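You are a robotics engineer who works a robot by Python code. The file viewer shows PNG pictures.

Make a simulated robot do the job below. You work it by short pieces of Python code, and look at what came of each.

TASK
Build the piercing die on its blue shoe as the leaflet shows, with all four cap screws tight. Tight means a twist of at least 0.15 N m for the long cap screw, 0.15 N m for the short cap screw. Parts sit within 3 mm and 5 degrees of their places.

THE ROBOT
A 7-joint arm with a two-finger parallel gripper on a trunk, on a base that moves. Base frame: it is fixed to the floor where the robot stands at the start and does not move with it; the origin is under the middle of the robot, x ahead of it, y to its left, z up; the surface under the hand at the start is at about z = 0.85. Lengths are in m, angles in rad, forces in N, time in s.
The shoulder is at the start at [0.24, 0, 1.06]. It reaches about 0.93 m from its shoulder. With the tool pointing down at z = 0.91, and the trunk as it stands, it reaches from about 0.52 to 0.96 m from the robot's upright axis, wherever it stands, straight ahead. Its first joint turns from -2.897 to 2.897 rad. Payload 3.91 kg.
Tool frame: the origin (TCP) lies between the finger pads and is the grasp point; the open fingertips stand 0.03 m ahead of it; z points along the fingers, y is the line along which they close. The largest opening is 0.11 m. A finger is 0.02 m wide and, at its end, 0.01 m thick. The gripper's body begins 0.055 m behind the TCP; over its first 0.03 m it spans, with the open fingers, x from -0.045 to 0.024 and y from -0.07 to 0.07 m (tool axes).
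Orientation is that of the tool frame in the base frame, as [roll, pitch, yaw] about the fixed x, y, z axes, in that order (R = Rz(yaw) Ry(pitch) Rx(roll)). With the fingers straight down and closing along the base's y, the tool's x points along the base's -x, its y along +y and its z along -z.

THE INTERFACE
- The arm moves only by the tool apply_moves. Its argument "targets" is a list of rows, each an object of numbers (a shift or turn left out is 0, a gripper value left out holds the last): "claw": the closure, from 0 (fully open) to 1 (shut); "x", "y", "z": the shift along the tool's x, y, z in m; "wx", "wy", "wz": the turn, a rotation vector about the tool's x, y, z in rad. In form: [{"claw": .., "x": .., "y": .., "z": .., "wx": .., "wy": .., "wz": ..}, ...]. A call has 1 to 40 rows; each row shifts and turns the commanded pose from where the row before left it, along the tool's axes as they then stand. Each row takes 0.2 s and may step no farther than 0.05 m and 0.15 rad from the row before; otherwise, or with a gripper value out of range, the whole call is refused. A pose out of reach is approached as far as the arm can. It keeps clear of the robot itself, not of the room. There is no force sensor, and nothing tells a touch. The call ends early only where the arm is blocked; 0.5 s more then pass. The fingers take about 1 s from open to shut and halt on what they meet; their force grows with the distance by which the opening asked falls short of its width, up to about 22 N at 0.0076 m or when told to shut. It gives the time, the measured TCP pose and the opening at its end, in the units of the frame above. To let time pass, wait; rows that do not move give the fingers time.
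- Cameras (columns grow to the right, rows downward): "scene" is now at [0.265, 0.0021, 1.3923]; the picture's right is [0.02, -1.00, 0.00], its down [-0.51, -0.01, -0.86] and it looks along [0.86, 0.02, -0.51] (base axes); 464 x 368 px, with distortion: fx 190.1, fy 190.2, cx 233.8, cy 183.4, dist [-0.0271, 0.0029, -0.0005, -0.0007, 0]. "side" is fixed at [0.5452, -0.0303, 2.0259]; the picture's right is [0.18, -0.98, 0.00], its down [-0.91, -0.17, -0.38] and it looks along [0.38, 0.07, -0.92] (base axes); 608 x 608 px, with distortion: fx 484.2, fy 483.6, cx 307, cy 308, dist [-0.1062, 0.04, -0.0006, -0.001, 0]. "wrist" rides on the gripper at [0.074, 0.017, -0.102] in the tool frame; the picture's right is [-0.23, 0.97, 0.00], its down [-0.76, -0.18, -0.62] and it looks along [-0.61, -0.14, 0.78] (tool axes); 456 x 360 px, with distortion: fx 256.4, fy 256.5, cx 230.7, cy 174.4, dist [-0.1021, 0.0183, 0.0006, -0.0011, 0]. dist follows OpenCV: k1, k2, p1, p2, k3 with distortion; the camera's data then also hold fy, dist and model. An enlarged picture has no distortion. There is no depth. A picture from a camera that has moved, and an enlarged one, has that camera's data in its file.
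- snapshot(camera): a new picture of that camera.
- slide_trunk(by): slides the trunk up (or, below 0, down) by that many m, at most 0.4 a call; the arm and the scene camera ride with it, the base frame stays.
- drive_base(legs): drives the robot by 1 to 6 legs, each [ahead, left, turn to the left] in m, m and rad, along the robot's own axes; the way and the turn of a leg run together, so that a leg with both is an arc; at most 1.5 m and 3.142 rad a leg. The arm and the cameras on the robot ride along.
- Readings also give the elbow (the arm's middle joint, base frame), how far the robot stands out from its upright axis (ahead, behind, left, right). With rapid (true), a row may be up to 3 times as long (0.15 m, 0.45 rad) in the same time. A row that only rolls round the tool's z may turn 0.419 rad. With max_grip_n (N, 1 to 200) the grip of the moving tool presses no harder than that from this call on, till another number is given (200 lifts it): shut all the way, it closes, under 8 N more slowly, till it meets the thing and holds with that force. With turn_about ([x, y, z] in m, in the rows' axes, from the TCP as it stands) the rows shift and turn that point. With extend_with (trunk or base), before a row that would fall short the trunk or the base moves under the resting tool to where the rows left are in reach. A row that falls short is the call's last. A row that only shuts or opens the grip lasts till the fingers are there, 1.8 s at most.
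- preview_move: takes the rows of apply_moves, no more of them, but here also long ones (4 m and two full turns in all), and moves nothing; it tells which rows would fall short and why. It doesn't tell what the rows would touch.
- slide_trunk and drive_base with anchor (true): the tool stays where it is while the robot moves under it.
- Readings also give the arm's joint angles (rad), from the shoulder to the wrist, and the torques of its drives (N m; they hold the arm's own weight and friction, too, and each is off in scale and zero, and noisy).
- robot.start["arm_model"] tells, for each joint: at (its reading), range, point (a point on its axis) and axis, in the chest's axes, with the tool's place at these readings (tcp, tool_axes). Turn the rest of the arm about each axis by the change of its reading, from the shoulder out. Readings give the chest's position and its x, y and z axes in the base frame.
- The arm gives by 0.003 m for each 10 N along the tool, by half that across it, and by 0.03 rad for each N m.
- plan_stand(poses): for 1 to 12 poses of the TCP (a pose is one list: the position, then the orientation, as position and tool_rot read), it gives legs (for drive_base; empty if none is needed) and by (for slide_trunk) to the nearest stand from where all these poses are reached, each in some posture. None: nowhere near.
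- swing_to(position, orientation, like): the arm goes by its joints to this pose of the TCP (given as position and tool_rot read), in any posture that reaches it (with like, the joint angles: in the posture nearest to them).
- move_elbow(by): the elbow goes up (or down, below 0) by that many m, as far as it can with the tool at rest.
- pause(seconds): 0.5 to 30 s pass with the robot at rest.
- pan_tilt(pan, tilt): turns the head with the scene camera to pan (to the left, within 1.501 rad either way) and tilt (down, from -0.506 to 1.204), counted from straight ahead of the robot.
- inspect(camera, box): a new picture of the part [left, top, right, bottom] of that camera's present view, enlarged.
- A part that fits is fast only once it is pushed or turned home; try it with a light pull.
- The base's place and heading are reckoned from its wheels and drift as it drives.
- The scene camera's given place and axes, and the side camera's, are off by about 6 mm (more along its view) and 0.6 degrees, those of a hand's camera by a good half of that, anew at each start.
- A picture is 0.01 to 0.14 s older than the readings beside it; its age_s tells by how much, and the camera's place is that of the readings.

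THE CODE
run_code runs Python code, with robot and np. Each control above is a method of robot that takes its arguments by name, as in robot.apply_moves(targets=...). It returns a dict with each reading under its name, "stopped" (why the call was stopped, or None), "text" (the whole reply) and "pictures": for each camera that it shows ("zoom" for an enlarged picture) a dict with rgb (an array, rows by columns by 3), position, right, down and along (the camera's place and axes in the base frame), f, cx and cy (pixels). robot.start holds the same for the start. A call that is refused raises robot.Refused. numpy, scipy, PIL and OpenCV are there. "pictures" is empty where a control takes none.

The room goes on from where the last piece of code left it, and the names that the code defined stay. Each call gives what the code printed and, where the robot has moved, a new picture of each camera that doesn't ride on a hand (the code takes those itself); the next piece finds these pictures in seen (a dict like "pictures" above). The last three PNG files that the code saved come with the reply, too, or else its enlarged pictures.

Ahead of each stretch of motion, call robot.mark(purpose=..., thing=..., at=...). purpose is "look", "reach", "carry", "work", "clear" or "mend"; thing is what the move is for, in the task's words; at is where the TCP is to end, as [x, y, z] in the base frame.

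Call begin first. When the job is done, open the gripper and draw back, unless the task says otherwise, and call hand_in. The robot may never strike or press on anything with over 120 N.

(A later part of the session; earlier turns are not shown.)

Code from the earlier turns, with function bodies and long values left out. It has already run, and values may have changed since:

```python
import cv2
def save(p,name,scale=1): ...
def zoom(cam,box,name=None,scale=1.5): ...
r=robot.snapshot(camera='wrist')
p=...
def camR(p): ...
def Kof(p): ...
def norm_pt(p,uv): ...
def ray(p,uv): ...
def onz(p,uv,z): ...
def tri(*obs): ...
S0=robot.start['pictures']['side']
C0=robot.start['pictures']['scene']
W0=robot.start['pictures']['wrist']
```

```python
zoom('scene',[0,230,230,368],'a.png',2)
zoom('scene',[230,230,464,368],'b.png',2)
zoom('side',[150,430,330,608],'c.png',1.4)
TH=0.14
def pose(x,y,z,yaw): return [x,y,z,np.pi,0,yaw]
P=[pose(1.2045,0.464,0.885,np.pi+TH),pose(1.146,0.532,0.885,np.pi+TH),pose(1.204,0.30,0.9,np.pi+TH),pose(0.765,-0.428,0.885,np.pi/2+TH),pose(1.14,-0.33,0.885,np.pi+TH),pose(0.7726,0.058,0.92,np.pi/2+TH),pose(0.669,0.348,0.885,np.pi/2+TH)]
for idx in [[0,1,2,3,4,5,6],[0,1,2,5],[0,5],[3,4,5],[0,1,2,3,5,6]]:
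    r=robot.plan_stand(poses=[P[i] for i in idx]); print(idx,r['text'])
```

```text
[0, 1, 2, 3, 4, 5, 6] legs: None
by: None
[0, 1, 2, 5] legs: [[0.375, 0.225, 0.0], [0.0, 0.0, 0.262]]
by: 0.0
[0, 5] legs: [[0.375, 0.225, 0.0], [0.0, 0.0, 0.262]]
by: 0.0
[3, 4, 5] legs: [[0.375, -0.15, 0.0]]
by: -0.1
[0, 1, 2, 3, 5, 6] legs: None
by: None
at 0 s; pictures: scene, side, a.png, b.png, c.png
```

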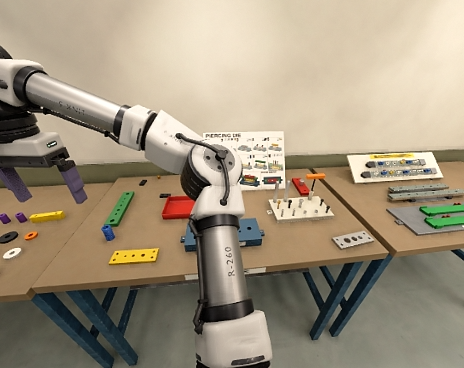

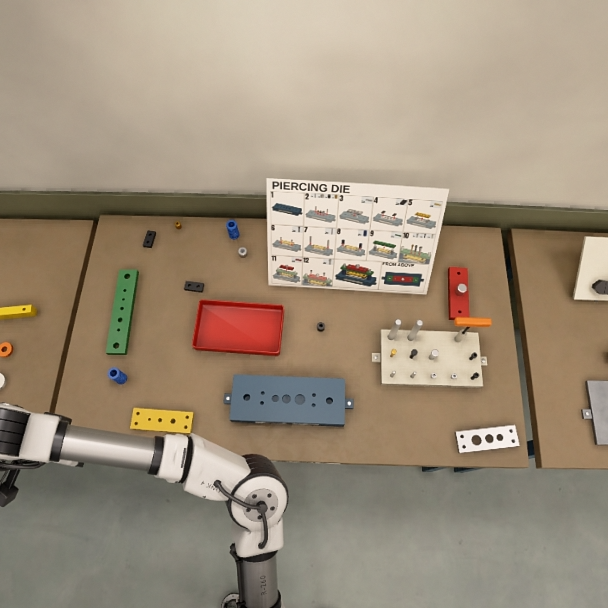

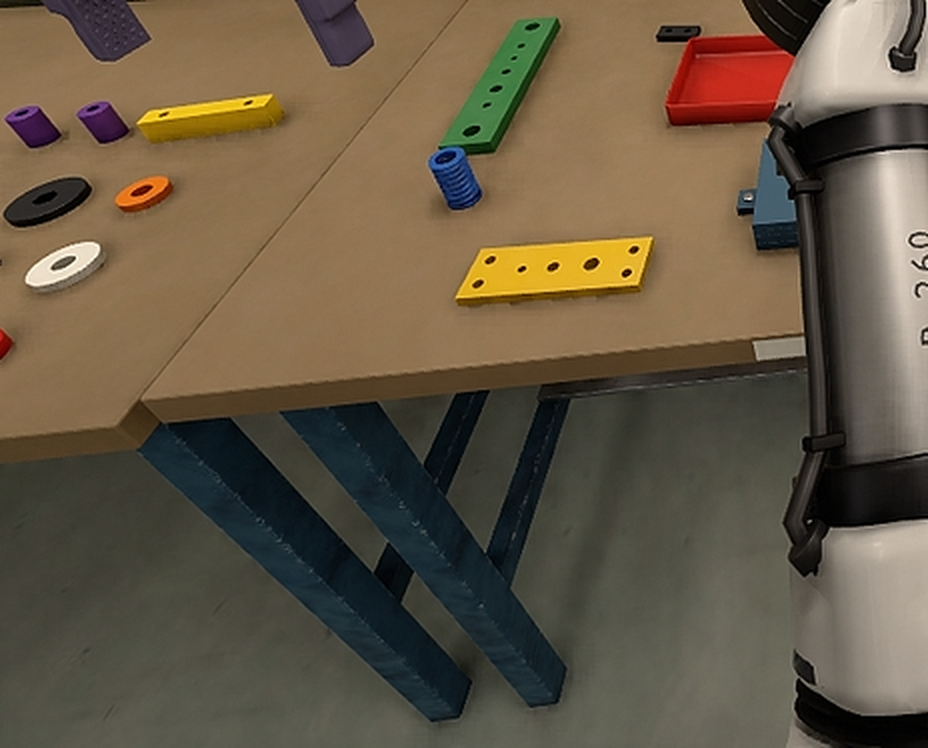

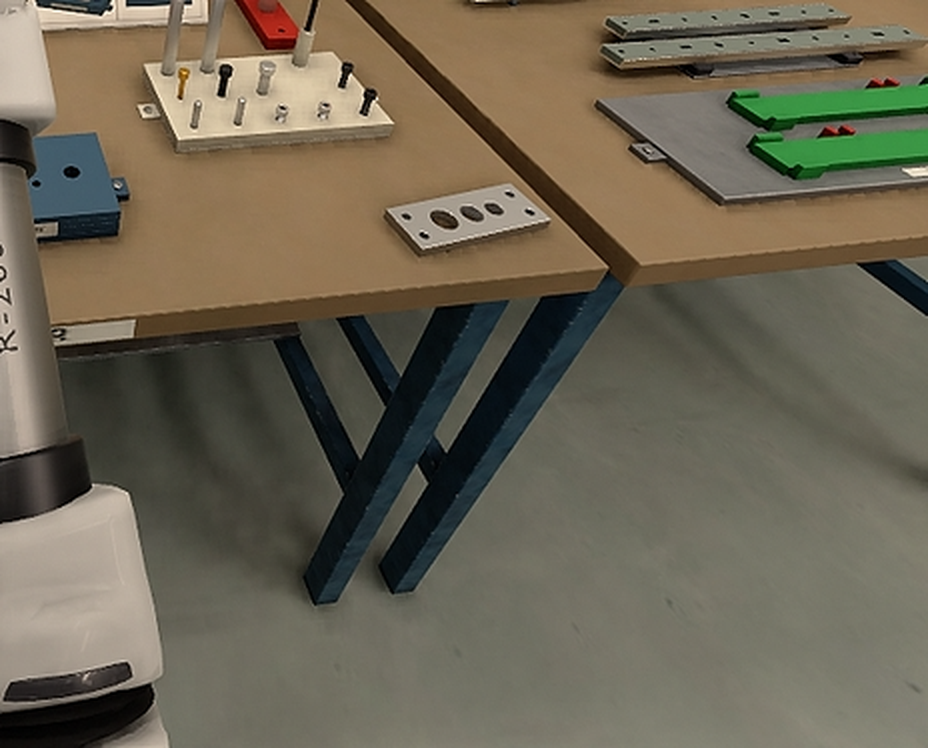

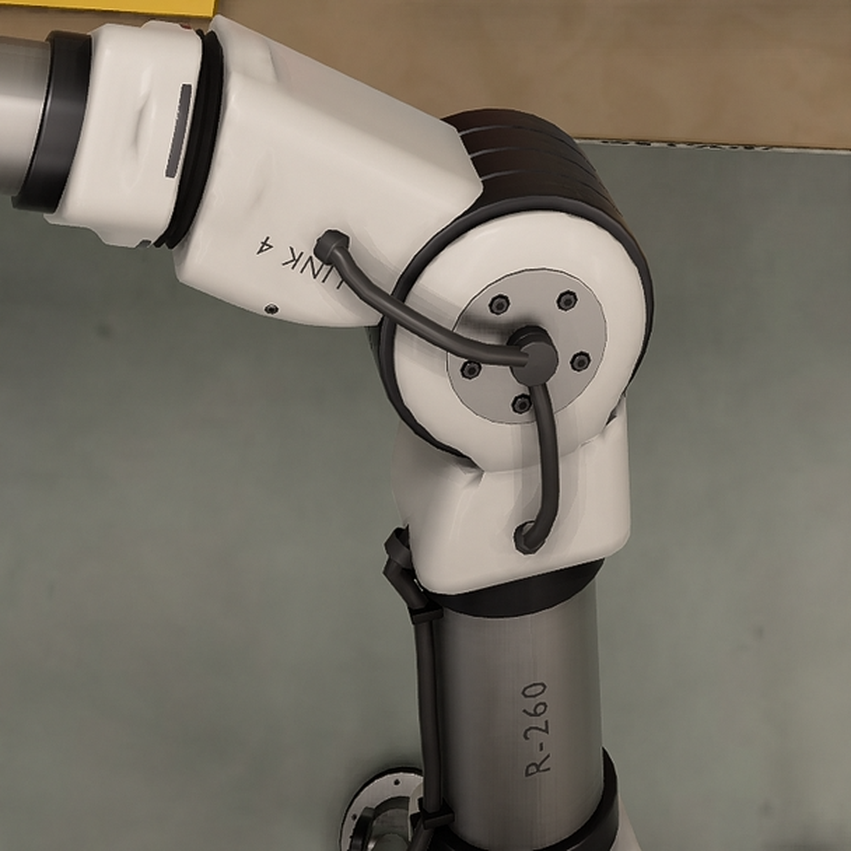

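```python
open('lib.py','w').write('''
import numpy as np, cv2
from PIL import Image
from scipy.spatial.transform import Rotation as Rot
from scipy.optimize import least_squares
from scipy.ndimage import map_coordinates, gaussian_filter
def ortho(M):
    u,s,vt=np.linalg.svd(M); return u@vt
def T_(R=np.eye(3),t=(0,0,0)):
    T=np.eye(4);T[:3,:3]=R;T[:3,3]=t;return T
def Tv(v): return T_(Rot.from_rotvec(v[3:6]).as_matrix(),v[:3])
def vT(T): return np.r_[T[:3,3],Rot.from_matrix(T[:3,:3]).as_rotvec()]
inv=np.linalg.inv
def Rz(a): return Rot.from_euler('z',a).as_matrix()
def ap(T,X): return np.asarray(X,float)@T[:3,:3].T+T[:3,3]
def Tpic(p): return T_(ortho(np.array([p['right'],p['down'],p['along']]).T),p['position'])
class Cam:
    def __init__(s,p,T=None):
        s.p=p; s.rgb=p['rgb']; s.T=Tpic(p) if T is None else T
        s.fx=p['f'];s.fy=p.get('fy',p['f']);s.cx=p['cx'];s.cy=p['cy'];s.d=p.get('dist',None); s._g=None
    def n2p(s,n):
        x,y=n[...,0],n[...,1]
        if s.d is not None:
            k1,k2,p1,p2,k3=s.d; r2=x*x+y*y; k=1+k1*r2+k2*r2**2+k3*r2**3
            x,y=x*k+2*p1*x*y+p2*(r2+2*x*x), y*k+p1*(r2+2*y*y)+2*p2*x*y
        return np.stack([s.fx*x+s.cx,s.fy*y+s.cy],-1)
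    def p2n(s,uv):
        uv=np.asarray(uv,float); n0=np.stack([(uv[...,0]-s.cx)/s.fx,(uv[...,1]-s.cy)/s.fy],-1); n=n0.copy()
        if s.d is not None:
            for i in range(30):
                q=s.n2p(n); n=n+(uv-q)/[s.fx,s.fy]
        return n
    def nrm(s,X):
        Y=(np.asarray(X,float)-s.T[:3,3])@s.T[:3,:3]; return Y[...,:2]/Y[...,2:3]
    def proj(s,X): return s.n2p(s.nrm(X))
    def dirn(s,uv):
        n=s.p2n(uv); return np.concatenate([n,np.ones(n.shape[:-1]+(1,))],-1)@s.T[:3,:3].T
    def onz(s,uv,z):
        d=s.dirn(uv); o=s.T[:3,3]; return o+d*((z-o[2])/d[...,2:3])
    def samp(s,X):
        if s._g is None: s._g=gaussian_filter(s.rgb.astype(float),(0.6,0.6,0))
        uv=s.proj(X)
        return np.stack([map_coordinates(s._g[...,c],[uv[...,1],uv[...,0]],order=1,cval=np.nan) for c in range(3)],-1)
    def px(s,X): return np.linalg.norm(np.asarray(X)-s.T[:3,3])/s.fx
def rectify(c,cen,half,res,th=0.):
    """top view: up = +x turned by th, left = +y"""
    hu,hv=(half,half) if np.isscalar(half) else half
    a=np.arange(hu,-hu,-res);b=np.arange(hv,-hv,-res);A,B=np.meshgrid(a,b,indexing='ij')
    X=np.stack([A,B,0*A],-1)@Rz(th).T+np.asarray(cen,float)
    uv=c.proj(X).astype(np.float32)
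    return cv2.remap(c.rgb,uv[...,0],uv[...,1],cv2.INTER_CUBIC)
def edge_prof(I,step):
    L=np.sqrt(np.clip(I,0,None)+8)
    G=np.linalg.norm(np.gradient(I,axis=1),axis=-1); return np.nan_to_num(G)
def peak(G,w=None):
    Gw=G if w is None else G*w
    i=np.clip(Gw.argmax(1),1,G.shape[1]-2);k=np.arange(len(G))
    a,b,c=G[k,i-1],G[k,i],G[k,i+1];den=a-2*b+c
    off=np.where(den<-1e-9,0.5*(a-c)/np.where(den<-1e-9,den,-1),0)
    return i+np.clip(off,-1,1),b
def fit_circle(c,cen,r,win=None,fixr=False,arc=None,iters=3,N=120):
    cen=np.array(cen,float); px=c.px(cen)
    win=win or max(0.25*r,3*px)
    th=np.linspace(0,2*np.pi,N,endpoint=False) if arc is None else np.linspace(arc[0],arc[1],N)
    e=np.stack([np.cos(th),np.sin(th),0*th],-1)
    for it in range(iters):
        st=px*0.5; s=np.arange(-win,win+st,st)
        X=cen+e[:,None,:]*(r+s)[None,:,None]
        G=edge_prof(c.samp(X),st); i,m=peak(G,np.exp(-0.5*(s/win)**2)[None])
        P=cen+e*(r+s[0]+i*st)[:,None]
        ok=m>max(0.15*np.percentile(m,80),0.3)
        if ok.sum()<12: return None
        f=lambda q:(np.linalg.norm(P[ok,:2]-q[:2],axis=1)-(r if fixr else q[2]))/px
        o=least_squares(f,[cen[0],cen[1],r],loss='cauchy',f_scale=0.5,x_scale=px)
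        cen[:2]=o.x[:2]; r=r if fixr else o.x[2]
        win=max(win*0.55,2.5*px)
    res=f(o.x); inl=np.abs(res)<1.0
    return dict(c=cen,r=r,inl=inl.sum()/N,rms=float(np.sqrt(np.mean(res[inl]**2))*px) if inl.any() else 9,P=P[ok][inl])
def fit_line(c,A,B,win,N=60,iters=2):
    A=np.array(A,float);B=np.array(B,float);px=c.px((A+B)/2)
    for it in range(iters):
        d=(B-A)/np.linalg.norm(B-A);n=np.array([-d[1],d[0],0]);t=np.linspace(0,1,N)
        st=px*.5;s=np.arange(-win,win+st,st);C=A+(B-A)*t[:,None]
        G=edge_prof(c.samp(C[:,None]+n*s[None,:,None]),st);i,m=peak(G,np.exp(-0.5*(s/win)**2)[None]);off=s[0]+i*st
        ok=m>max(0.15*np.percentile(m,80),0.3)
        if ok.sum()<8: return None
        f=lambda q:(q[0]*(1-t[ok])+q[1]*t[ok]-off[ok])/px
        o=least_squares(f,[np.median(off[ok])]*2,loss='cauchy',f_scale=.5,x_scale=px)
        A=A+n*o.x[0];B=B+n*o.x[1];win=max(win*.5,2.5*px)
    inl=np.abs(f(o.x))<1
    return dict(A=A,B=B,inl=inl.sum()/N,P=(C+n*off[:,None])[ok][inl])
def circ(cen,r,N=72):
    th=np.linspace(0,2*np.pi,N);return np.array(cen,float)+r*np.stack([np.cos(th),np.sin(th),0*th],-1)
def draw(c,curves,name=None,scale=1.5,crop=None):
    im=cv2.resize(c.rgb,None,fx=scale,fy=scale,interpolation=cv2.INTER_CUBIC)
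    for cu in curves:
        col=(0,255,0)
        if isinstance(cu,tuple): cu,col=cu
        uv=(c.proj(np.atleast_2d(cu))+.5)*scale-.5
        if not np.all(np.abs(uv)<2e4): continue
        if len(uv)==1: cv2.drawMarker(im,tuple(int(round(x)) for x in uv[0]),col,cv2.MARKER_CROSS,9,1)
        else: cv2.polylines(im,[np.round(uv*16).astype(np.int32)],False,col,1,cv2.LINE_AA,4)
    if name: Image.fromarray(im).save(name)
    return im
def triang(obs):
    A=np.zeros((3,3));b=np.zeros(3);rs=[]
    for c,uv in obs:
        d=c.dirn(np.array(uv,float));d/=np.linalg.norm(d);o=c.T[:3,3];rs.append((o,d))
        M=np.eye(3)-np.outer(d,d);A+=M;b+=M@o
    X=np.linalg.solve(A,b)
    return X,np.array([np.linalg.norm(np.cross(X-o,d)) for o,d in rs])
def tile(ims,name,cols=2):
    h=max(i.shape[0] for i in ims);w=max(i.shape[1] for i in ims);rows=-(-len(ims)//cols)
    M=np.zeros((h*rows,w*cols,3),np.uint8)
    for k,i in enumerate(ims): M[k//cols*h:k//cols*h+i.shape[0],k%cols*w:k%cols*w+i.shape[1]]=i
    Image.fromarray(M).save(name)
''')
exec(open('lib.py').read())
cS0=Cam(S0);cC0=Cam(C0)
def zs(X,half=50,cam='side',c0=None):
    c0=c0 or cS0
    u,v=c0.proj(np.array(X,float)); H,W=c0.rgb.shape[:2]; hv=half*H/W
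    u=np.clip(u,half,W-half);v=np.clip(v,hv,H-hv)
    return Cam(zoom(cam,[float(u-half),float(v-hv),float(u+half),float(v+hv)]))
c=zs([0.7726,0.058,0.88],68); cShoe0=c
TH=0.136
im=rectify(c,[0.7726,0.058,0.88],(0.08,0.17),0.0003,TH); save(im,'a.png')
def tb(u,v,z): return np.array([0.7726,0.058,0])+Rz(TH)@np.array([u,v,z])
cur=[]
for n,(u,v,r) in dict(pL=(0,.098,.008),pR=(0,-.098,.008),dL=(.012,.061,.004),dR=(.012,-.061,.004),sL=(-.012,.061,.004),sR=(-.012,-.061,.004),g=(0,.03,.008),b=(0,.004,.01),s=(0,-.028,.012)).items():
    f=fit_circle(c,tb(u,v,.88),r,win=0.003); print(n,(Rz(-TH)@(f['c']-tb(0,0,0)))*1000,round(f['r']*2000,2),f['inl']); cur.append(circ(f['c'],f['r']))
draw(c,cur,'b.png',1.7)
```

```text
pL [ -0.6955  98.8322 880.    ] 16.83 1.0
pR [  0.8564 -98.5353 880.    ] 16.83 1.0
dL [ 11.7199  61.6558 880.    ] 8.83 1.0
dR [ 12.6592 -61.1887 880.    ] 8.85 1.0
sL [-12.496   61.4773 880.    ] 8.83 1.0
sR [-11.5275 -61.3682 880.    ] 8.86 1.0
g [ -0.1993  30.341  880.    ] 17.02 1.0
b [  0.0101   4.1697 880.    ] 21.05 1.0
s [  0.2366 -28.036  880.    ] 25.07 1.0
at 0 s; pictures: a.png, b.png
```

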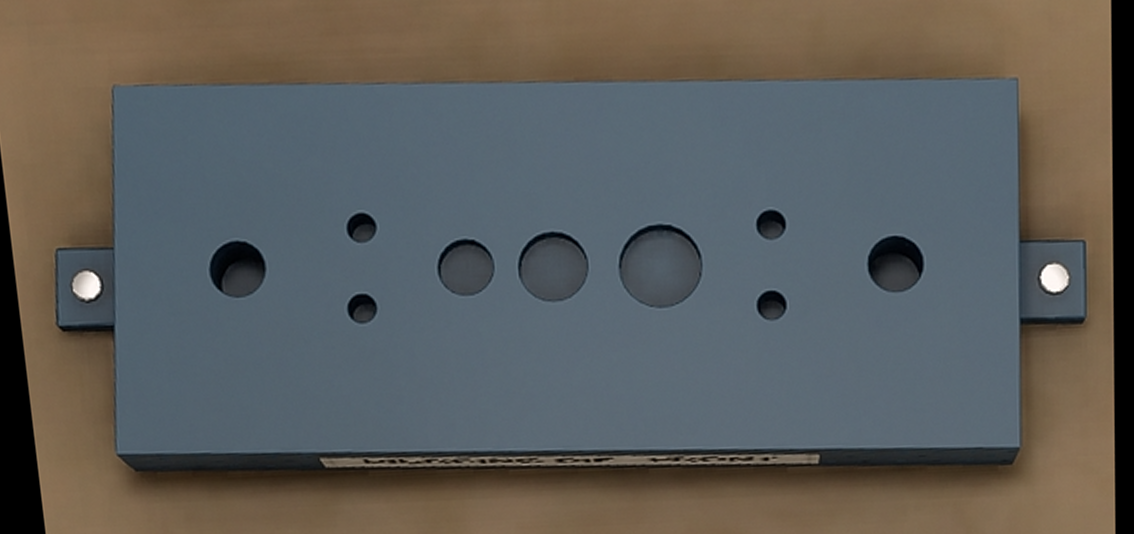

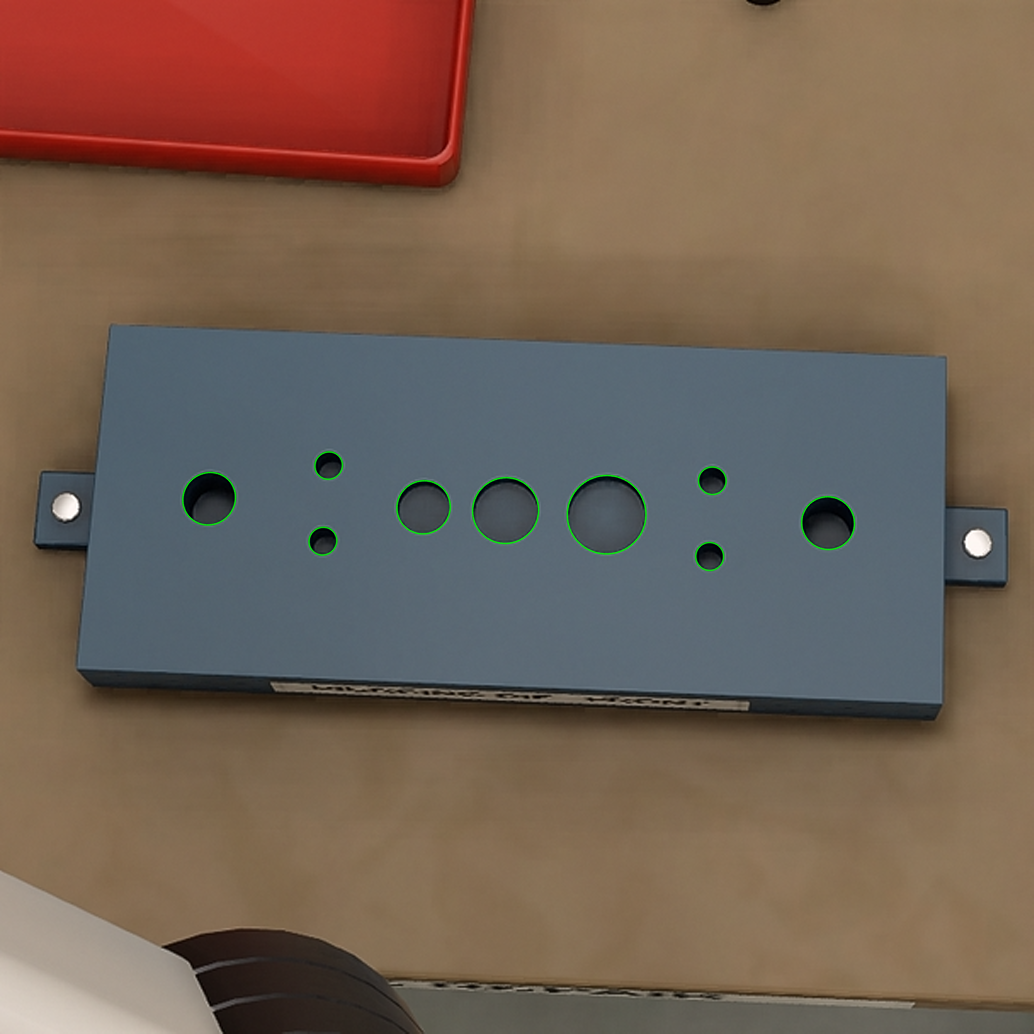

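```python
Z0={}
for n,X in dict(rackL=[0.925,-0.2,.89],rackR=[0.955,-0.345,.9],red=[1.14,-0.33,.87],die=[0.765,-0.428,.86],yellow=[0.669,0.348,.86],green=[0.921,0.533,.865],nspring=[0.751,0.485,.87],far1=[1.17,0.49,.86],far2=[1.17,0.29,.87],spB=[1.025,0.365,.86],black=[0.975,0.013,.86],shoeL=[0.762,0.13,.88],shoeR=[0.783,-0.015,.88]).items():
    Z0[n]=zs(X,50)
ZC={}
for n,X in dict(rack=[0.94,-0.28,.91],red=[1.14,-0.33,.87],die=[0.765,-0.428,.86],yellow=[0.669,0.348,.86],green=[0.87,0.52,.865],far1=[1.12,0.45,.86],shoeR=[0.783,-0.05,.88]).items():
    ZC[n]=zs(X,38,'scene',cC0)
save(ZC['rack'].rgb,'a.png',2.4); 
tile([Z0[k].rgb for k in ['rackL','rackR','far1','far2']],'b.png')
tile([ZC[k].rgb for k in ['red','die','yellow','green','far1','shoeR']],'c.png',3)
print(ZC['rack'].rgb.shape,ZC['rack'].fx,Z0['rackL'].fx)
```

```text
(374, 464, 3) 1141.8 2880.6
at 0 s; pictures: a.png, b.png, c.png
```

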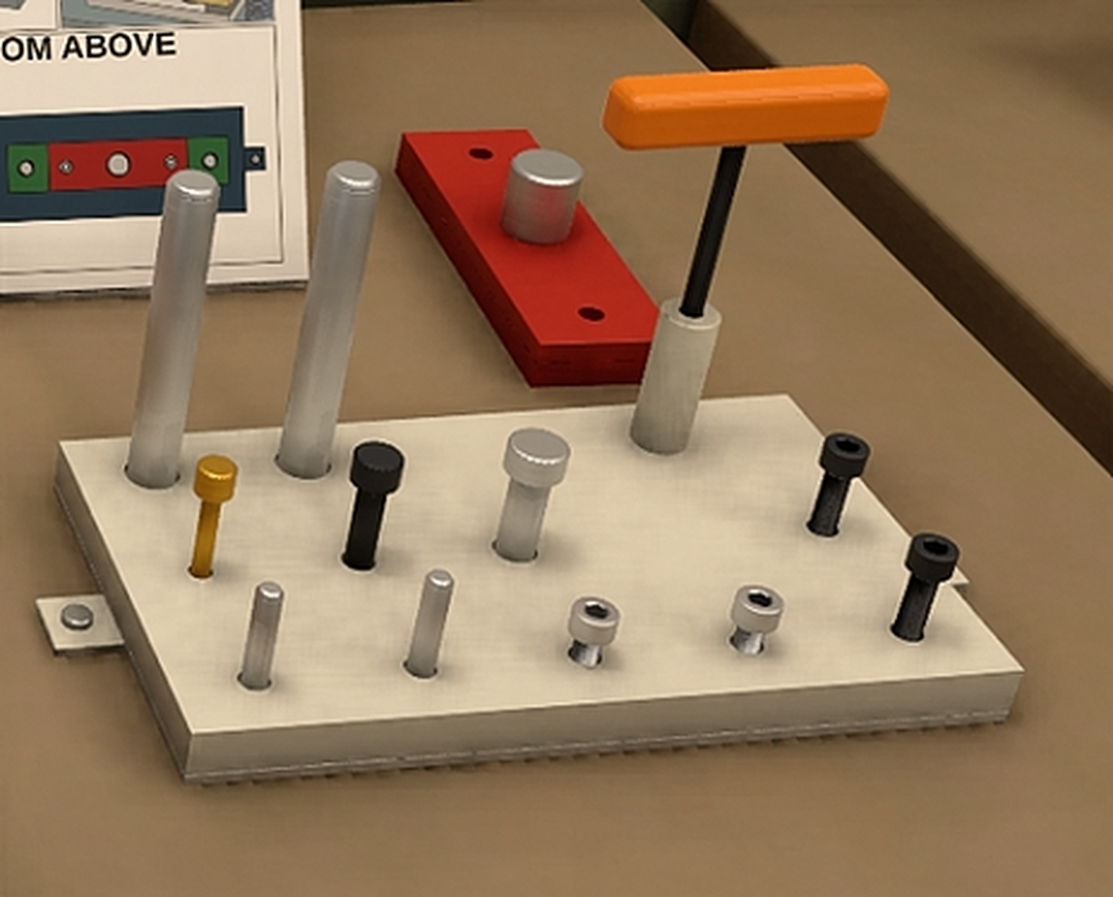

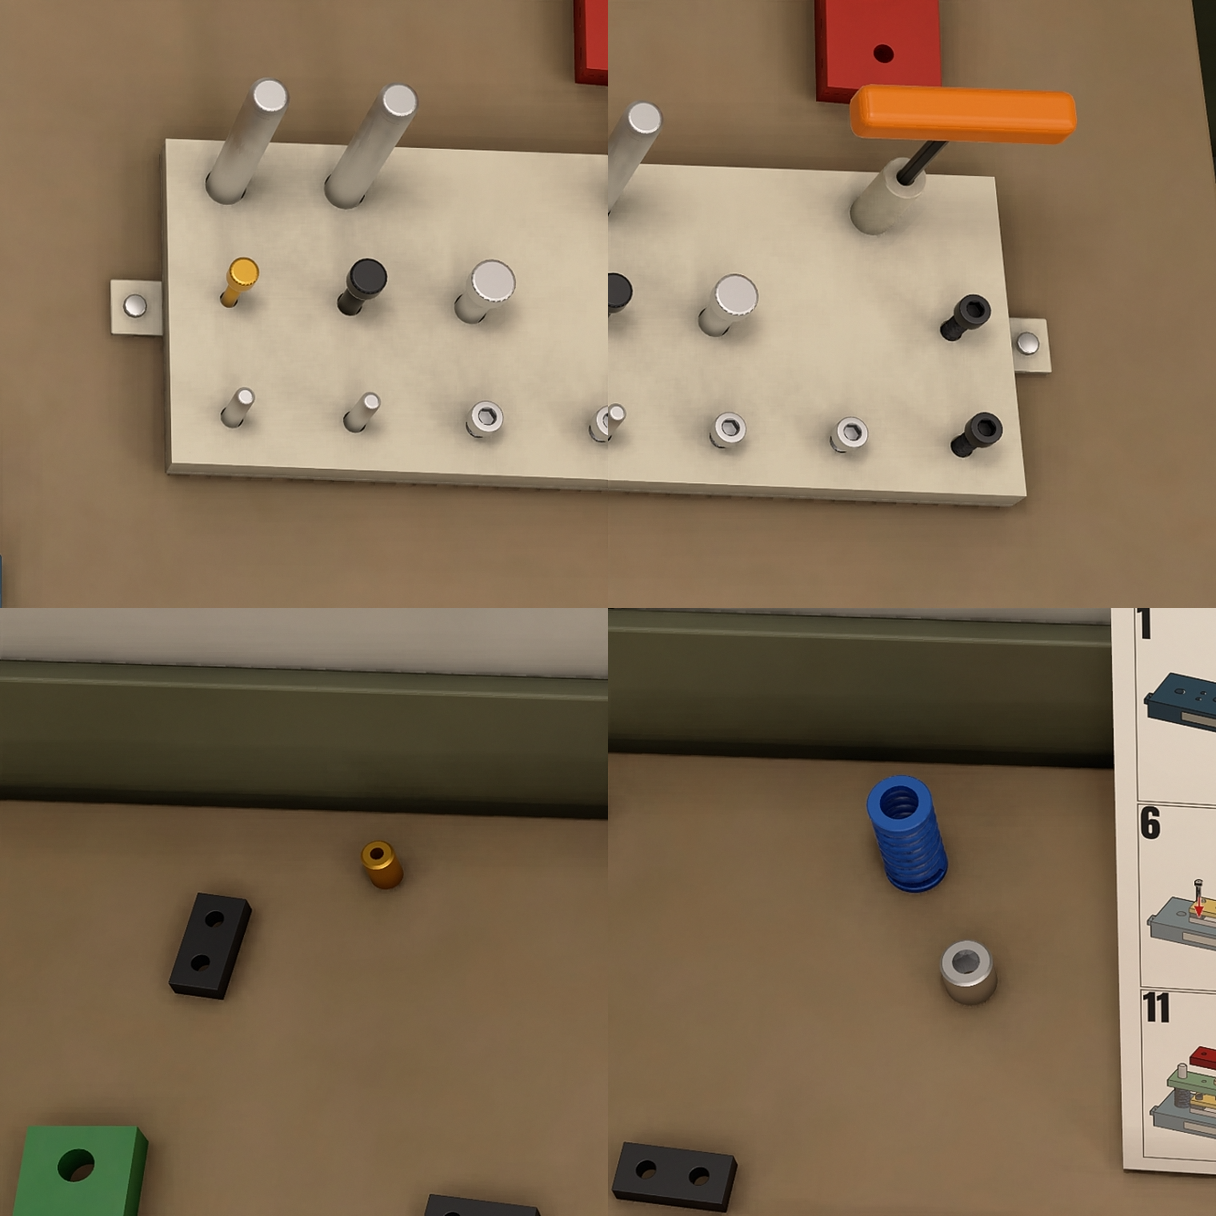

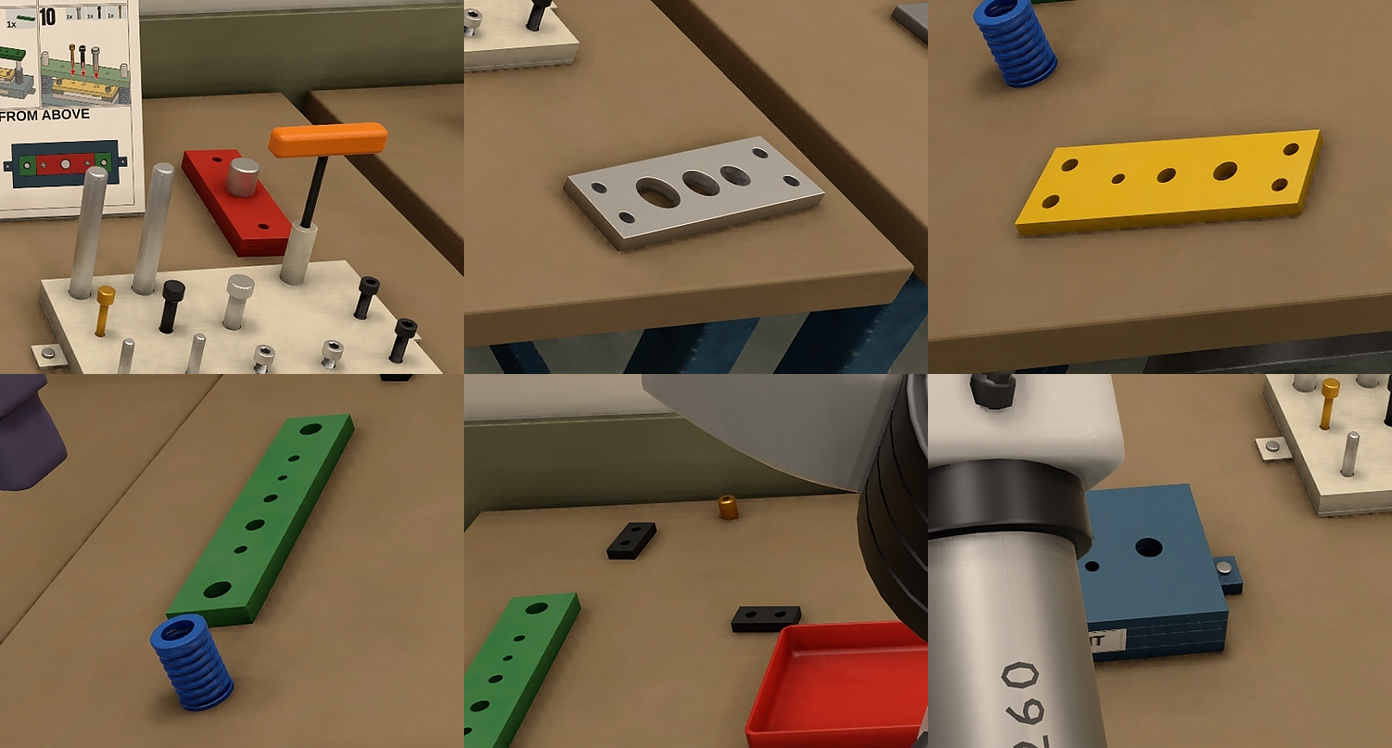

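```python
def zw(box=None):
    return Cam(zoom('wrist',box))
cW0=Cam(W0)
ZW={'yellow':zw([170,60,290,155]),'green':zw([270,115,390,210]),'shoe':zw([50,120,190,230])}
tile([ZW[k].rgb for k in ZW]+[ZW['shoe'].rgb*0],'a.png')
tile([Z0[k].rgb for k in ['red','die','yellow','green']],'b.png')
tile([Z0[k].rgb for k in ['nspring','spB','black','shoeR']],'c.png')
print([ZW[k].rgb.shape for k in ZW])
```

```text
[(360, 456, 3), (360, 456, 3), (360, 456, 3)]
at 0 s; pictures: a.png, b.png, c.png
```

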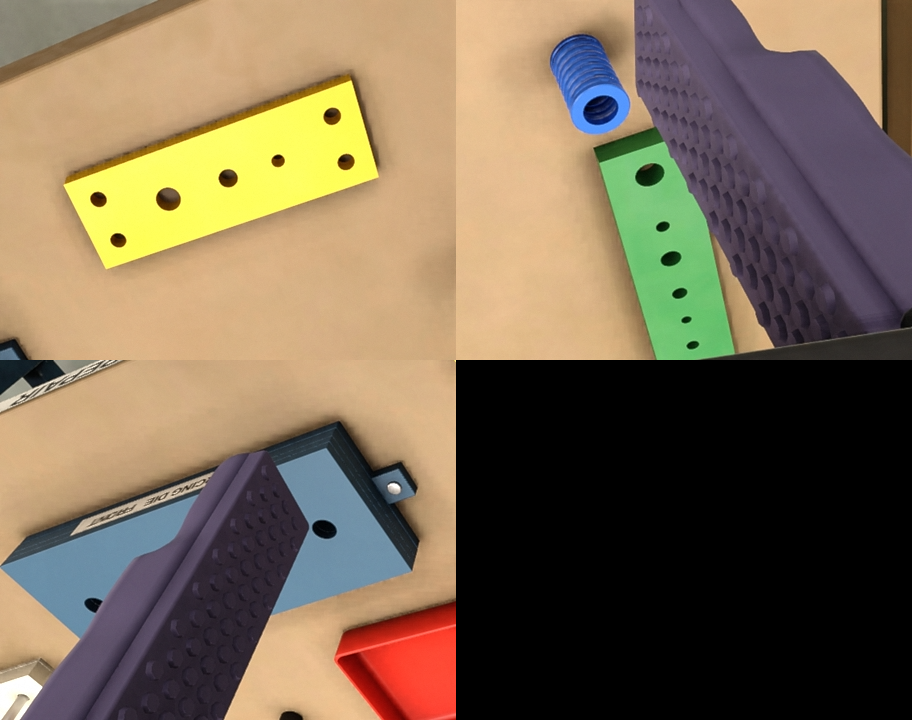

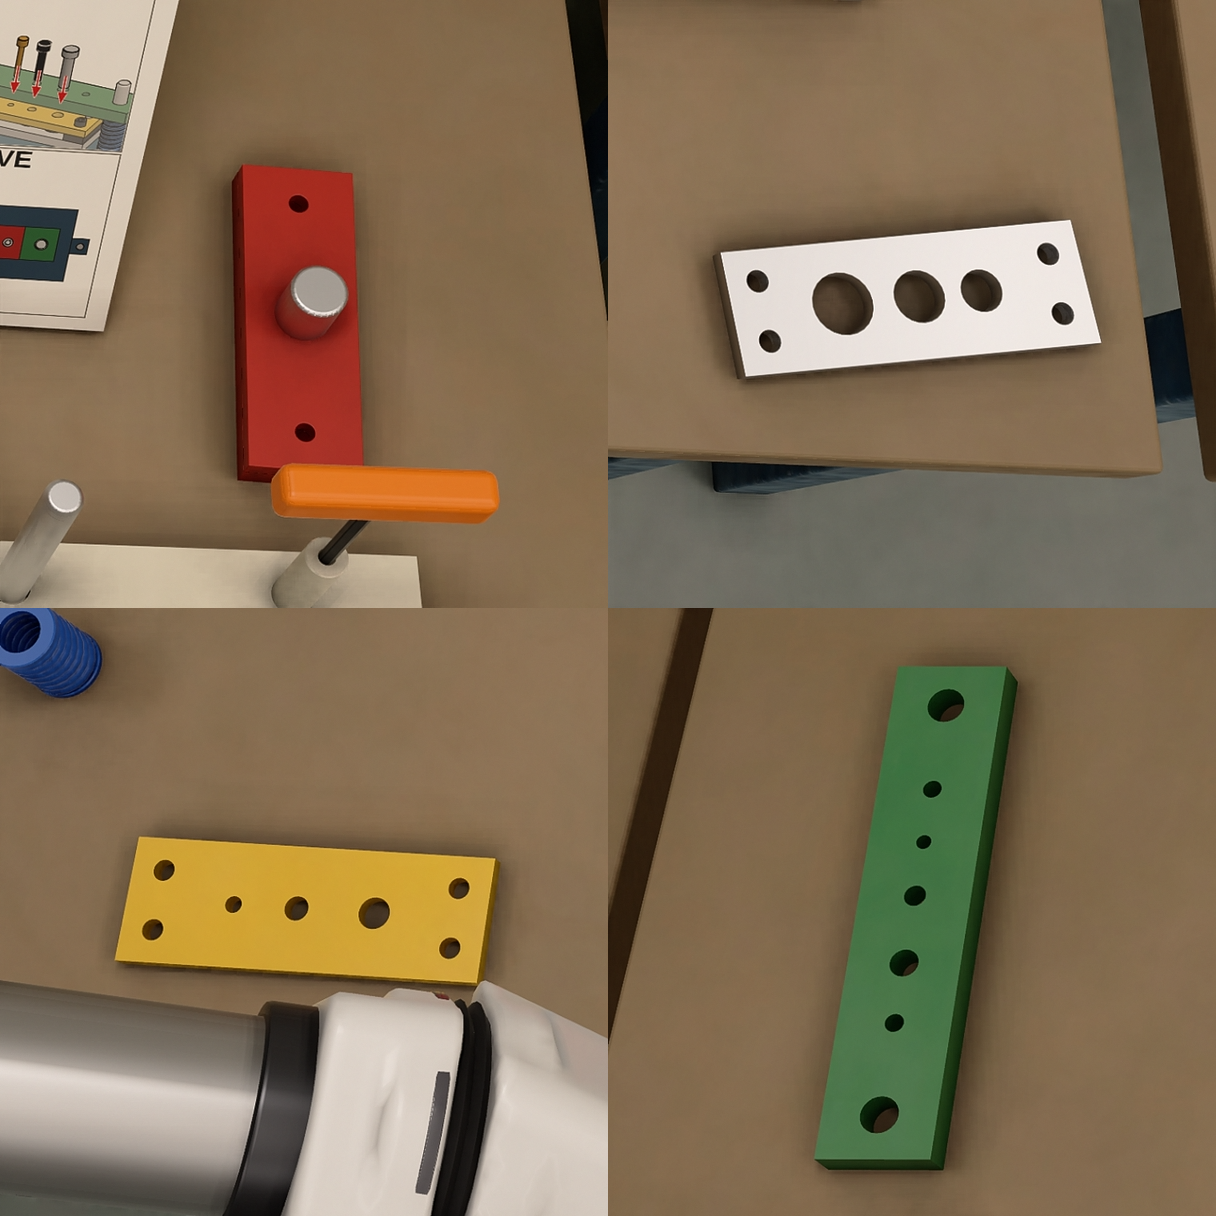

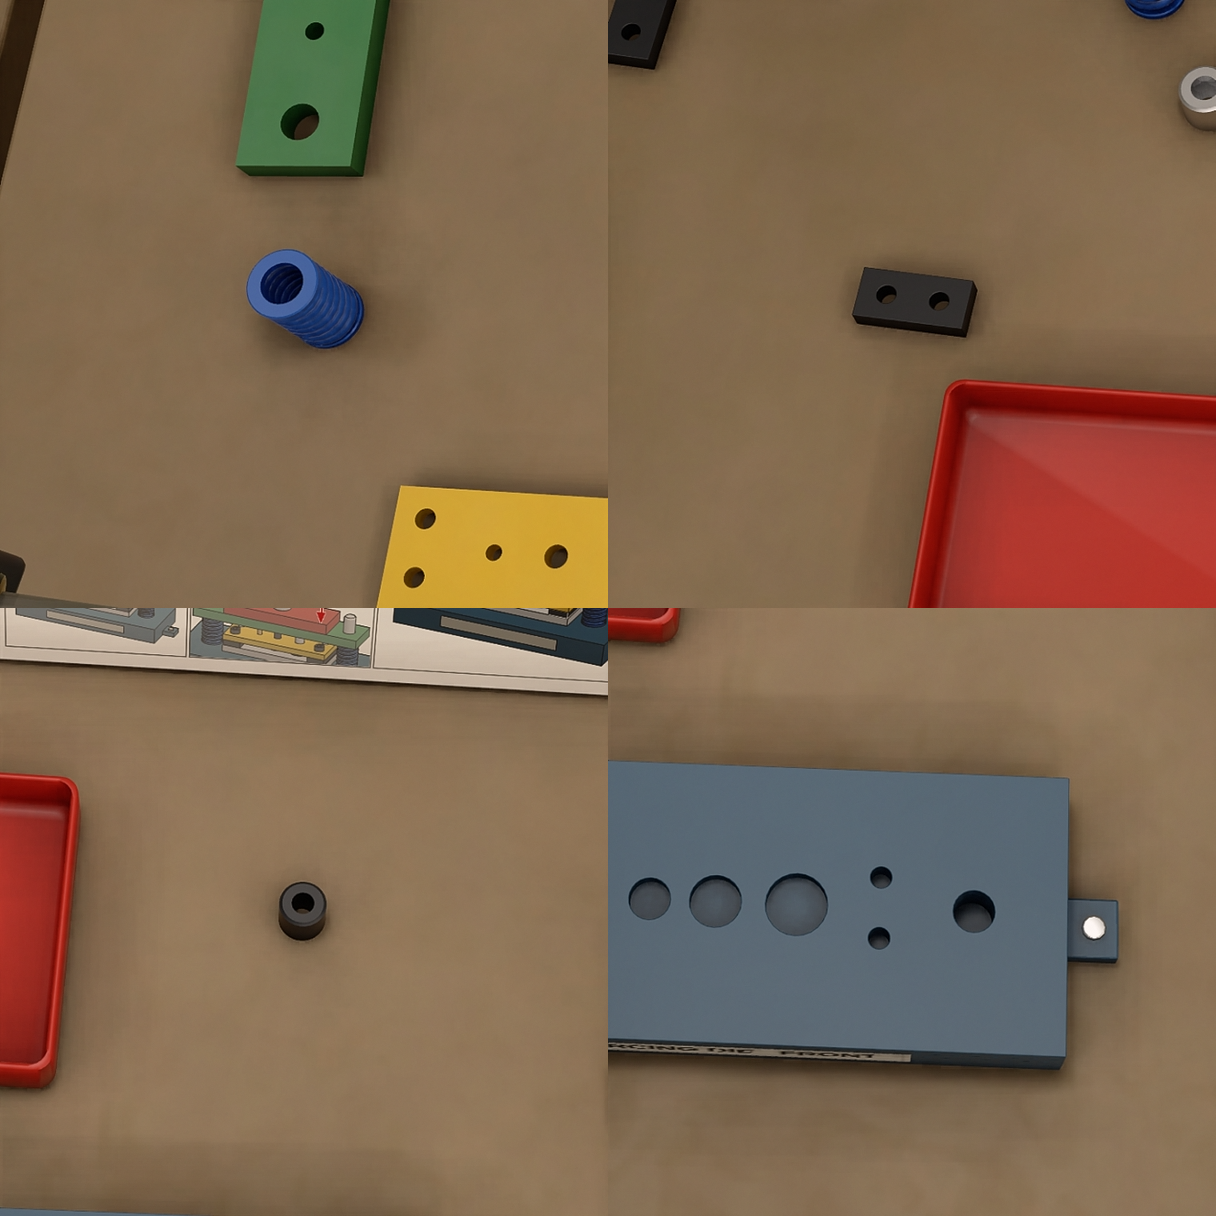

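```python
OBS=[] # (landmark, camkey, Cam, uv, radius or None)
def add(ck,c,off,sc,d):
    for n,v in d.items():
        uv=(np.array(v[:2],float)-off+.5)/sc-.5
        OBS.append([n,ck,c,uv,1.0])
add('scene',ZC['rack'],(0,0),2.4,dict(rBL=(61,441),rFL=(190,733),rFR=(1023,669),rBR=(787,394),post1=(194,181),post2=(354,174),pg=(216,465),pb=(378,456),ps=(538,444),dw1=(269,589),dw2=(440,576),sh1=(595,609),sh2=(759,597),lg2=(846,445),lg1=(933,546),redF=(481,153),redN=(591,313),shank=(546,165),holder=(692,314)))
add('side',Z0['rackL'],(0,0),1,dict(rBL=(166,139),rFL=(171,462),post1=(270,95),post2=(399,100),pg=(244,271),pb=(369,275),ps=(494,280),dw1=(245,396),dw2=(371,401),sh1=(486,416)))
add('side',Z0['rackR'],(608,0),1,dict(rBR=(994,176),rFR=(1026,495),sh2=(851,433),lg2=(973,310),lg1=(986,428),holder=(906,178)))
add('side',Z0['red'],(0,0),1,dict(redF=(298,204),redN=(305,432),shank=(319,291)))
add('side',Z0['die'],(608,0),1,dict(d1=(758,281),d2=(770,341),d3=(1048,254),d4=(1063,313),ds=(843,303),db=(919,296),dg=(981,290)))
add('scene',ZC['die'],(464,0),1,dict(d1=(599,188),d2=(626,217),d3=(761,153),d4=(791,181),ds=(658,192),db=(701,182),dg=(735,175)))
add('side',Z0['yellow'],(0,608),1,dict(y1=(164,870),y2=(152,929),y3=(459,888),y4=(450,948),yg=(233,904),yb=(296,908),ys=(374,913)))
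add('scene',ZC['yellow'],(928,0),1,dict(y1=(1070,164),y2=(1050,201),y3=(1291,149),y4=(1279,185),yg=(1118,178),yb=(1166,175),ys=(1225,171)))
add('wrist',ZW['yellow'],(0,0),1,dict(y1=(346,161),y2=(332,116),y3=(118,240),y4=(98,199),yg=(278,160),yb=(228,178),ys=(169,198)))
add('side',Z0['green'],(608,608),1,dict(gF=(946,705),gsF=(932,789),gg=(924,842),gb=(915,895),gs=(904,962),gsN=(894,1022),gN=(879,1114)))
add('scene',ZC['green'],(0,374),1,dict(gF=(311,429),gsF=(293,458),gg=(282,477),gb=(270,498),gs=(255,524),gsN=(240,549),gN=(217,589),nspr=(177,632)))
add('wrist',ZW['green'],(456,0),1,dict(gN=(650,174),gsN=(662,226),gs=(671,258),gb=(680,293),gg=(686,319),gsF=(693,345),nspr=(601,108)))
add('side',Z0['nspring'],(0,0),1,dict(nspr=(281,284)))
add('side',Z0['far1'],(0,608),1,dict(gold=(377,853),A1=(214,918),A2=(200,962)))
add('scene',ZC['far1'],(464,374),1,dict(gold=(727,499),A1=(637,530),A2=(627,543),B1=(751,614),B2=(780,614)))
add('side',Z0['spB'],(608,0),1,dict(B1=(886,294),B2=(939,300)))
add('side',Z0['shoeR'],(608,608),1,dict(pR=(974,911),dR=(881,877),sBR=(1069,778),sFR=(1065,1056)))
add('scene',ZC['shoeR'],(928,374),1,dict(pR=(1149,547),dR=(1092,566),sBR=(1189,484),sFR=(1227,611)))
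add('side',cShoe0,(0,0),1.7,dict(pL=(209,498),sBL=(111,325),sFL=(77,668),sFR=(943,702)))
add('wrist',ZW['shoe'],(0,360),1,dict(pL=(324,529),sBL=(412,570),sFL=(329,441),sFR=(1,566)))
RAD=dict(redF=.0044,redN=.0044,d1=.0044,d2=.0044,d3=.0044,d4=.0044,ds=.0125,db=.0105,dg=.0085,y1=.0044,y2=.0044,y3=.0044,y4=.0044,yg=.0035,yb=.005,ys=.0065,gF=.0085,gN=.0085,gsF=.0044,gsN=.0044,gg=.0035,gb=.005,gs=.0065,nspr=.015,pR=.0084,pL=.0084,dR=.0044,A1=.0044,A2=.0044,B1=.0044,B2=.0044)
GR=[['rBL','rFL','rFR','rBR'],['d1','d2','d3','d4','ds','db','dg'],['y1','y2','y3','y4','yg','yb','ys'],['gF','gsF','gg','gb','gs','gsN','gN'],['redF','redN'],['pR','dR','sBR','sFR','pL','sBL','sFL'],['post1','post2'],['dw1','dw2'],['sh1','sh2'],['lg1','lg2'],['A1','A2','B1','B2'],['pg','pb','ps']]
names=sorted({o[0] for o in OBS})
LM={n:triang([(o[2],o[3]) for o in OBS if o[0]==n])[0] for n in names}
COR={k:np.zeros(6) for k in ['side','scene','wrist']}
def ba0():
    ck=list(COR)
    def unpack(x): return {k:x[6*i:6*i+6] for i,k in enumerate(ck)},{n:x[18+3*i:21+3*i] for i,n in enumerate(names)}
    def f(x):
        C,L=unpack(x);TT={k:Tv(C[k]) for k in ck};r=[]
        for n,k,c,uv,s in OBS:
            T=Tpic(c.p)@TT[k];Y=(L[n]-T[:3,3])@T[:3,:3]; r+=list((c.n2p(Y[:2]/Y[2])-uv)/s)
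        for k in ck:
            m=0.55 if k=='wrist' else 1
            r+=list(C[k][:3]/(np.array([.003,.003,.006])*m))+list(C[k][3:]/(.006*m))
        for g in GR:
            zz=np.array([L[n][2] for n in g]); r+=list((zz-zz.mean())/.0001)
        D=lambda a,b:np.linalg.norm(L[a]-L[b])
        r+=[(D('pL','pR')-D('gF','gN'))/.0002,(D('y1','y3')-D('d1','d3'))/.0002,(D('y2','y4')-D('d2','d4'))/.0002,(D('gsF','gsN')-D('redF','redN'))/.0003]
        return np.array(r)
    x0=np.r_[np.concatenate([COR[k] for k in ck]),np.concatenate([LM[n] for n in names])]
    o=least_squares(f,x0,x_scale=.001,loss='soft_l1',f_scale=2,max_nfev=25)
    C,L=unpack(o.x);COR.update(C);LM.update(L);print('rms',np.sqrt(np.mean(o.fun[:2*len(OBS)]**2)),C)
ba0()
for o in OBS:
    n,k,c=o[:3]; c.T=Tpic(c.p)@Tv(COR[k])
    if n in RAD:
        f=fit_circle(c,c.onz(o[3],LM[n][2]),RAD[n],win=max(2.5*c.px(LM[n]),.001))
        if f and f['inl']>.7: o[3]=c.proj(f['c']);o[4]=.35; print(n,k,round(f['r']*2000,2),end='; ')
print();ba0()
for o in OBS: o[2].T=Tpic(o[2].p)@Tv(COR[o[1]])
for n in names: print(n,LM[n])
D=lambda a,b:np.linalg.norm(LM[a]-LM[b])*1000
print(D('pL','pR'),D('gF','gN'),D('y1','y3'),D('d1','d3'),D('y1','y2'),D('gsF','gsN'),D('redF','redN'),D('rFL','rFR'),D('rFL','rBL'))
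```

```text
rms 1.7495603790918703 {'side': array([ 0.003 ,  0.0002,  0.0018, -0.0022, -0.0014, -0.001 ]), 'scene': array([-0.0001, -0.0002, -0.0061, -0.0037, -0.0049, -0.0084]), 'wrist': array([ 0.0007,  0.0011,  0.0022, -0.0016, -0.0025,  0.0002])}
redF scene 8.4; redN scene 8.58; redF side 8.79; redN side 8.79; d1 side 8.96; d2 side 8.96; d3 side 8.96; d4 side 8.98; ds side 24.92; db side 20.94; dg side 16.96; d1 scene 8.5; d2 scene 8.55; d3 scene 8.52; d4 scene 8.53; ds scene 24.53; db scene 20.56; dg scene 16.61; y1 side 8.47; y2 side 8.45; y3 side 8.46; y4 side 8.47; yg side 6.68; yb side 9.66; ys side 12.64; y1 scene 8.45; y2 scene 8.44; y3 scene 8.47; y4 scene 8.44; yg scene 6.6; yb scene 9.65; ys scene 12.61; y1 wrist 8.16; y2 wrist 8.18; y3 wrist 8.01; y4 wrist 8.06; yg wrist 6.32; yb wrist 9.33; ys wrist 12.32; gF side 16.6; gsF side 8.27; gg side 6.64; gb side 9.6; gs side 12.61; gsN side 8.23; gN side 16.6; gF scene 16.62; gsF scene 8.13; gg scene 6.46; gb scene 9.46; gs scene 12.56; gsN scene 8.24; gN scene 16.58; nspr scene 29.64; gN wrist 16.37; gsN wrist 7.87; gs wrist 12.27; gb wrist 9.28; gg wrist 6.12; gsF wrist 7.87; nspr wrist 29.45; nspr side 28.87; A1 side 8.88; A2 side 8.87; A1 scene 8.58; A2 scene 8.61; B1 scene 8.51; B2 scene 8.65; B1 side 9.07; B2 side 9.09; pR side 16.81; dR side 8.83; pR scene 16.6; dR scene 8.53; pL side 16.75; pL wrist 16.19; 
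rms 5.002860390405874 {'side': array([ 0.0032,  0.0011,  0.0045, -0.005 , -0.0025, -0.0002]), 'scene': array([-0.0014, -0.0013, -0.0067, -0.0073, -0.0042, -0.0088]), 'wrist': array([ 0.0005,  0.    ,  0.0007,  0.0006, -0.0042, -0.0009])}
A1 [1.1499 0.5283 0.862 ]
A2 [1.126  0.5276 0.862 ]
B1 [1.0186 0.3752 0.862 ]
B2 [1.0198 0.3514 0.862 ]
d1 [ 0.7545 -0.3653  0.8638]
d2 [ 0.7315 -0.3718  0.8638]
d3 [ 0.7875 -0.4823  0.8639]
d4 [ 0.7644 -0.4888  0.8639]
dR [ 0.7859 -0.0027  0.8857]
db [ 0.7606 -0.4309  0.8638]
dg [ 0.7676 -0.4558  0.8638]
ds [ 0.7519 -0.4001  0.8638]
dw1 [ 0.87   -0.1803  0.906 ]
dw2 [ 0.8771 -0.2296  0.906 ]
gF [1.0121 0.5476 0.8681]
gN [0.8199 0.5126 0.8681]
gb [0.9199 0.5308 0.8681]
gg [0.9454 0.5354 0.8681]
gold [1.194  0.4592 0.8705]
gs [0.8886 0.5251 0.8681]
gsF [0.9709 0.5401 0.8681]
gsN [0.8611 0.52   0.8681]
holder [ 0.9933 -0.3344  0.9211]
lg1 [ 0.8984 -0.3772  0.9045]
lg2 [ 0.9473 -0.3696  0.9045]
nspr [0.7433 0.4785 0.906 ]
pL [0.7515 0.1525 0.8858]
pR [ 0.7797 -0.0407  0.8858]
pb [ 0.9268 -0.2225  0.9119]
pg [ 0.9194 -0.1731  0.9119]
post1 [ 0.9686 -0.1662  0.9804]
post2 [ 0.9756 -0.2152  0.9804]
ps [ 0.934  -0.2719  0.9119]
rBL [ 0.9846 -0.1391  0.8723]
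rBR [ 1.0209 -0.3851  0.8723]
rFL [ 0.847  -0.1585  0.8723]
rFR [ 0.883  -0.405   0.8723]
redF [ 1.1814 -0.3247  0.8705]
redN [ 1.0703 -0.3348  0.8705]
sBL [0.8001 0.1966 0.8857]
sBR [ 0.8391 -0.0695  0.8857]
sFL [0.6919 0.1818 0.8857]
sFR [ 0.7311 -0.0845  0.8857]
sh1 [ 0.884  -0.2783  0.8902]
sh2 [ 0.8907 -0.3276  0.8902]
shank [ 1.1252 -0.3292  0.8983]
y1 [0.6666 0.4072 0.8622]
y2 [0.6429 0.4042 0.8622]
y3 [0.6816 0.2866 0.8622]
y4 [0.6579 0.2836 0.8622]
yb [0.6617 0.3493 0.8622]
yg [0.6586 0.375  0.8622]
ys [0.6657 0.3177 0.8622]
195.3130612884088 195.3169076934262 121.52240778709098 121.5637229722217 23.905770450967395 111.58623347301145 111.59225165196337 249.13203176779197 138.93941437839428
at 0 s; pictures: none, as the robot has not moved
```

```python
for n,k,c,uv,s in OBS:
    e=c.proj(LM[n])-uv
    if np.linalg.norm(e)>0.8: print(n,k,e,s)
for k,c in list(ZW.items())+list(ZC.items())[:2]+list(Z0.items())[:2]: print(k,c.fx,c.cx,c.cy,c.p['position'],c.p['along'],c.p['right'])
```

```text
lg1 scene [1.1125 0.0336] 1.0
pR scene [-0.0211  1.0044] 0.35
dR scene [ -5.047  -26.7179] 0.35
sFL side [-2.0657  0.542 ] 1.0
sFR side [-0.8432  0.4491] 1.0
sFL wrist [-1.6306  5.4658] 1.0
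sFR wrist [-1.4168  0.3665] 1.0
yellow 939.5 230.1 430.8 [0.4765 0.3939 1.3027] [ 0.6064 -0.1384 -0.783 ] [0.2255 0.9743 0.0025]
green 914.4 -140.7 224.6 [0.4765 0.3939 1.3027] [ 0.6064 -0.1384 -0.783 ] [0.2255 0.9743 0.0025]
shoe 779.4 579.7 178.1 [0.4765 0.3939 1.3027] [ 0.6064 -0.1384 -0.783 ] [0.2255 0.9743 0.0025]
rack 1141.8 -182.7 86.7 [0.265  0.0021 1.3923] [ 0.8584  0.0189 -0.5126] [ 0.022  -0.9998  0.    ]
red 1145.6 -167.3 182.4 [0.265  0.0021 1.3923] [ 0.8584  0.0189 -0.5126] [ 0.022  -0.9998  0.    ]
rackL 2880.6 -275.7 11.7 [ 0.5452 -0.0303  2.0259] [ 0.3765  0.0698 -0.9238] [ 0.1824 -0.9832  0.    ]
rackR 2818.3 -624.3 31.2 [ 0.5452 -0.0303  2.0259] [ 0.3765  0.0698 -0.9238] [ 0.1824 -0.9832  0.    ]
at 0 s; pictures: none, as the robot has not moved
```

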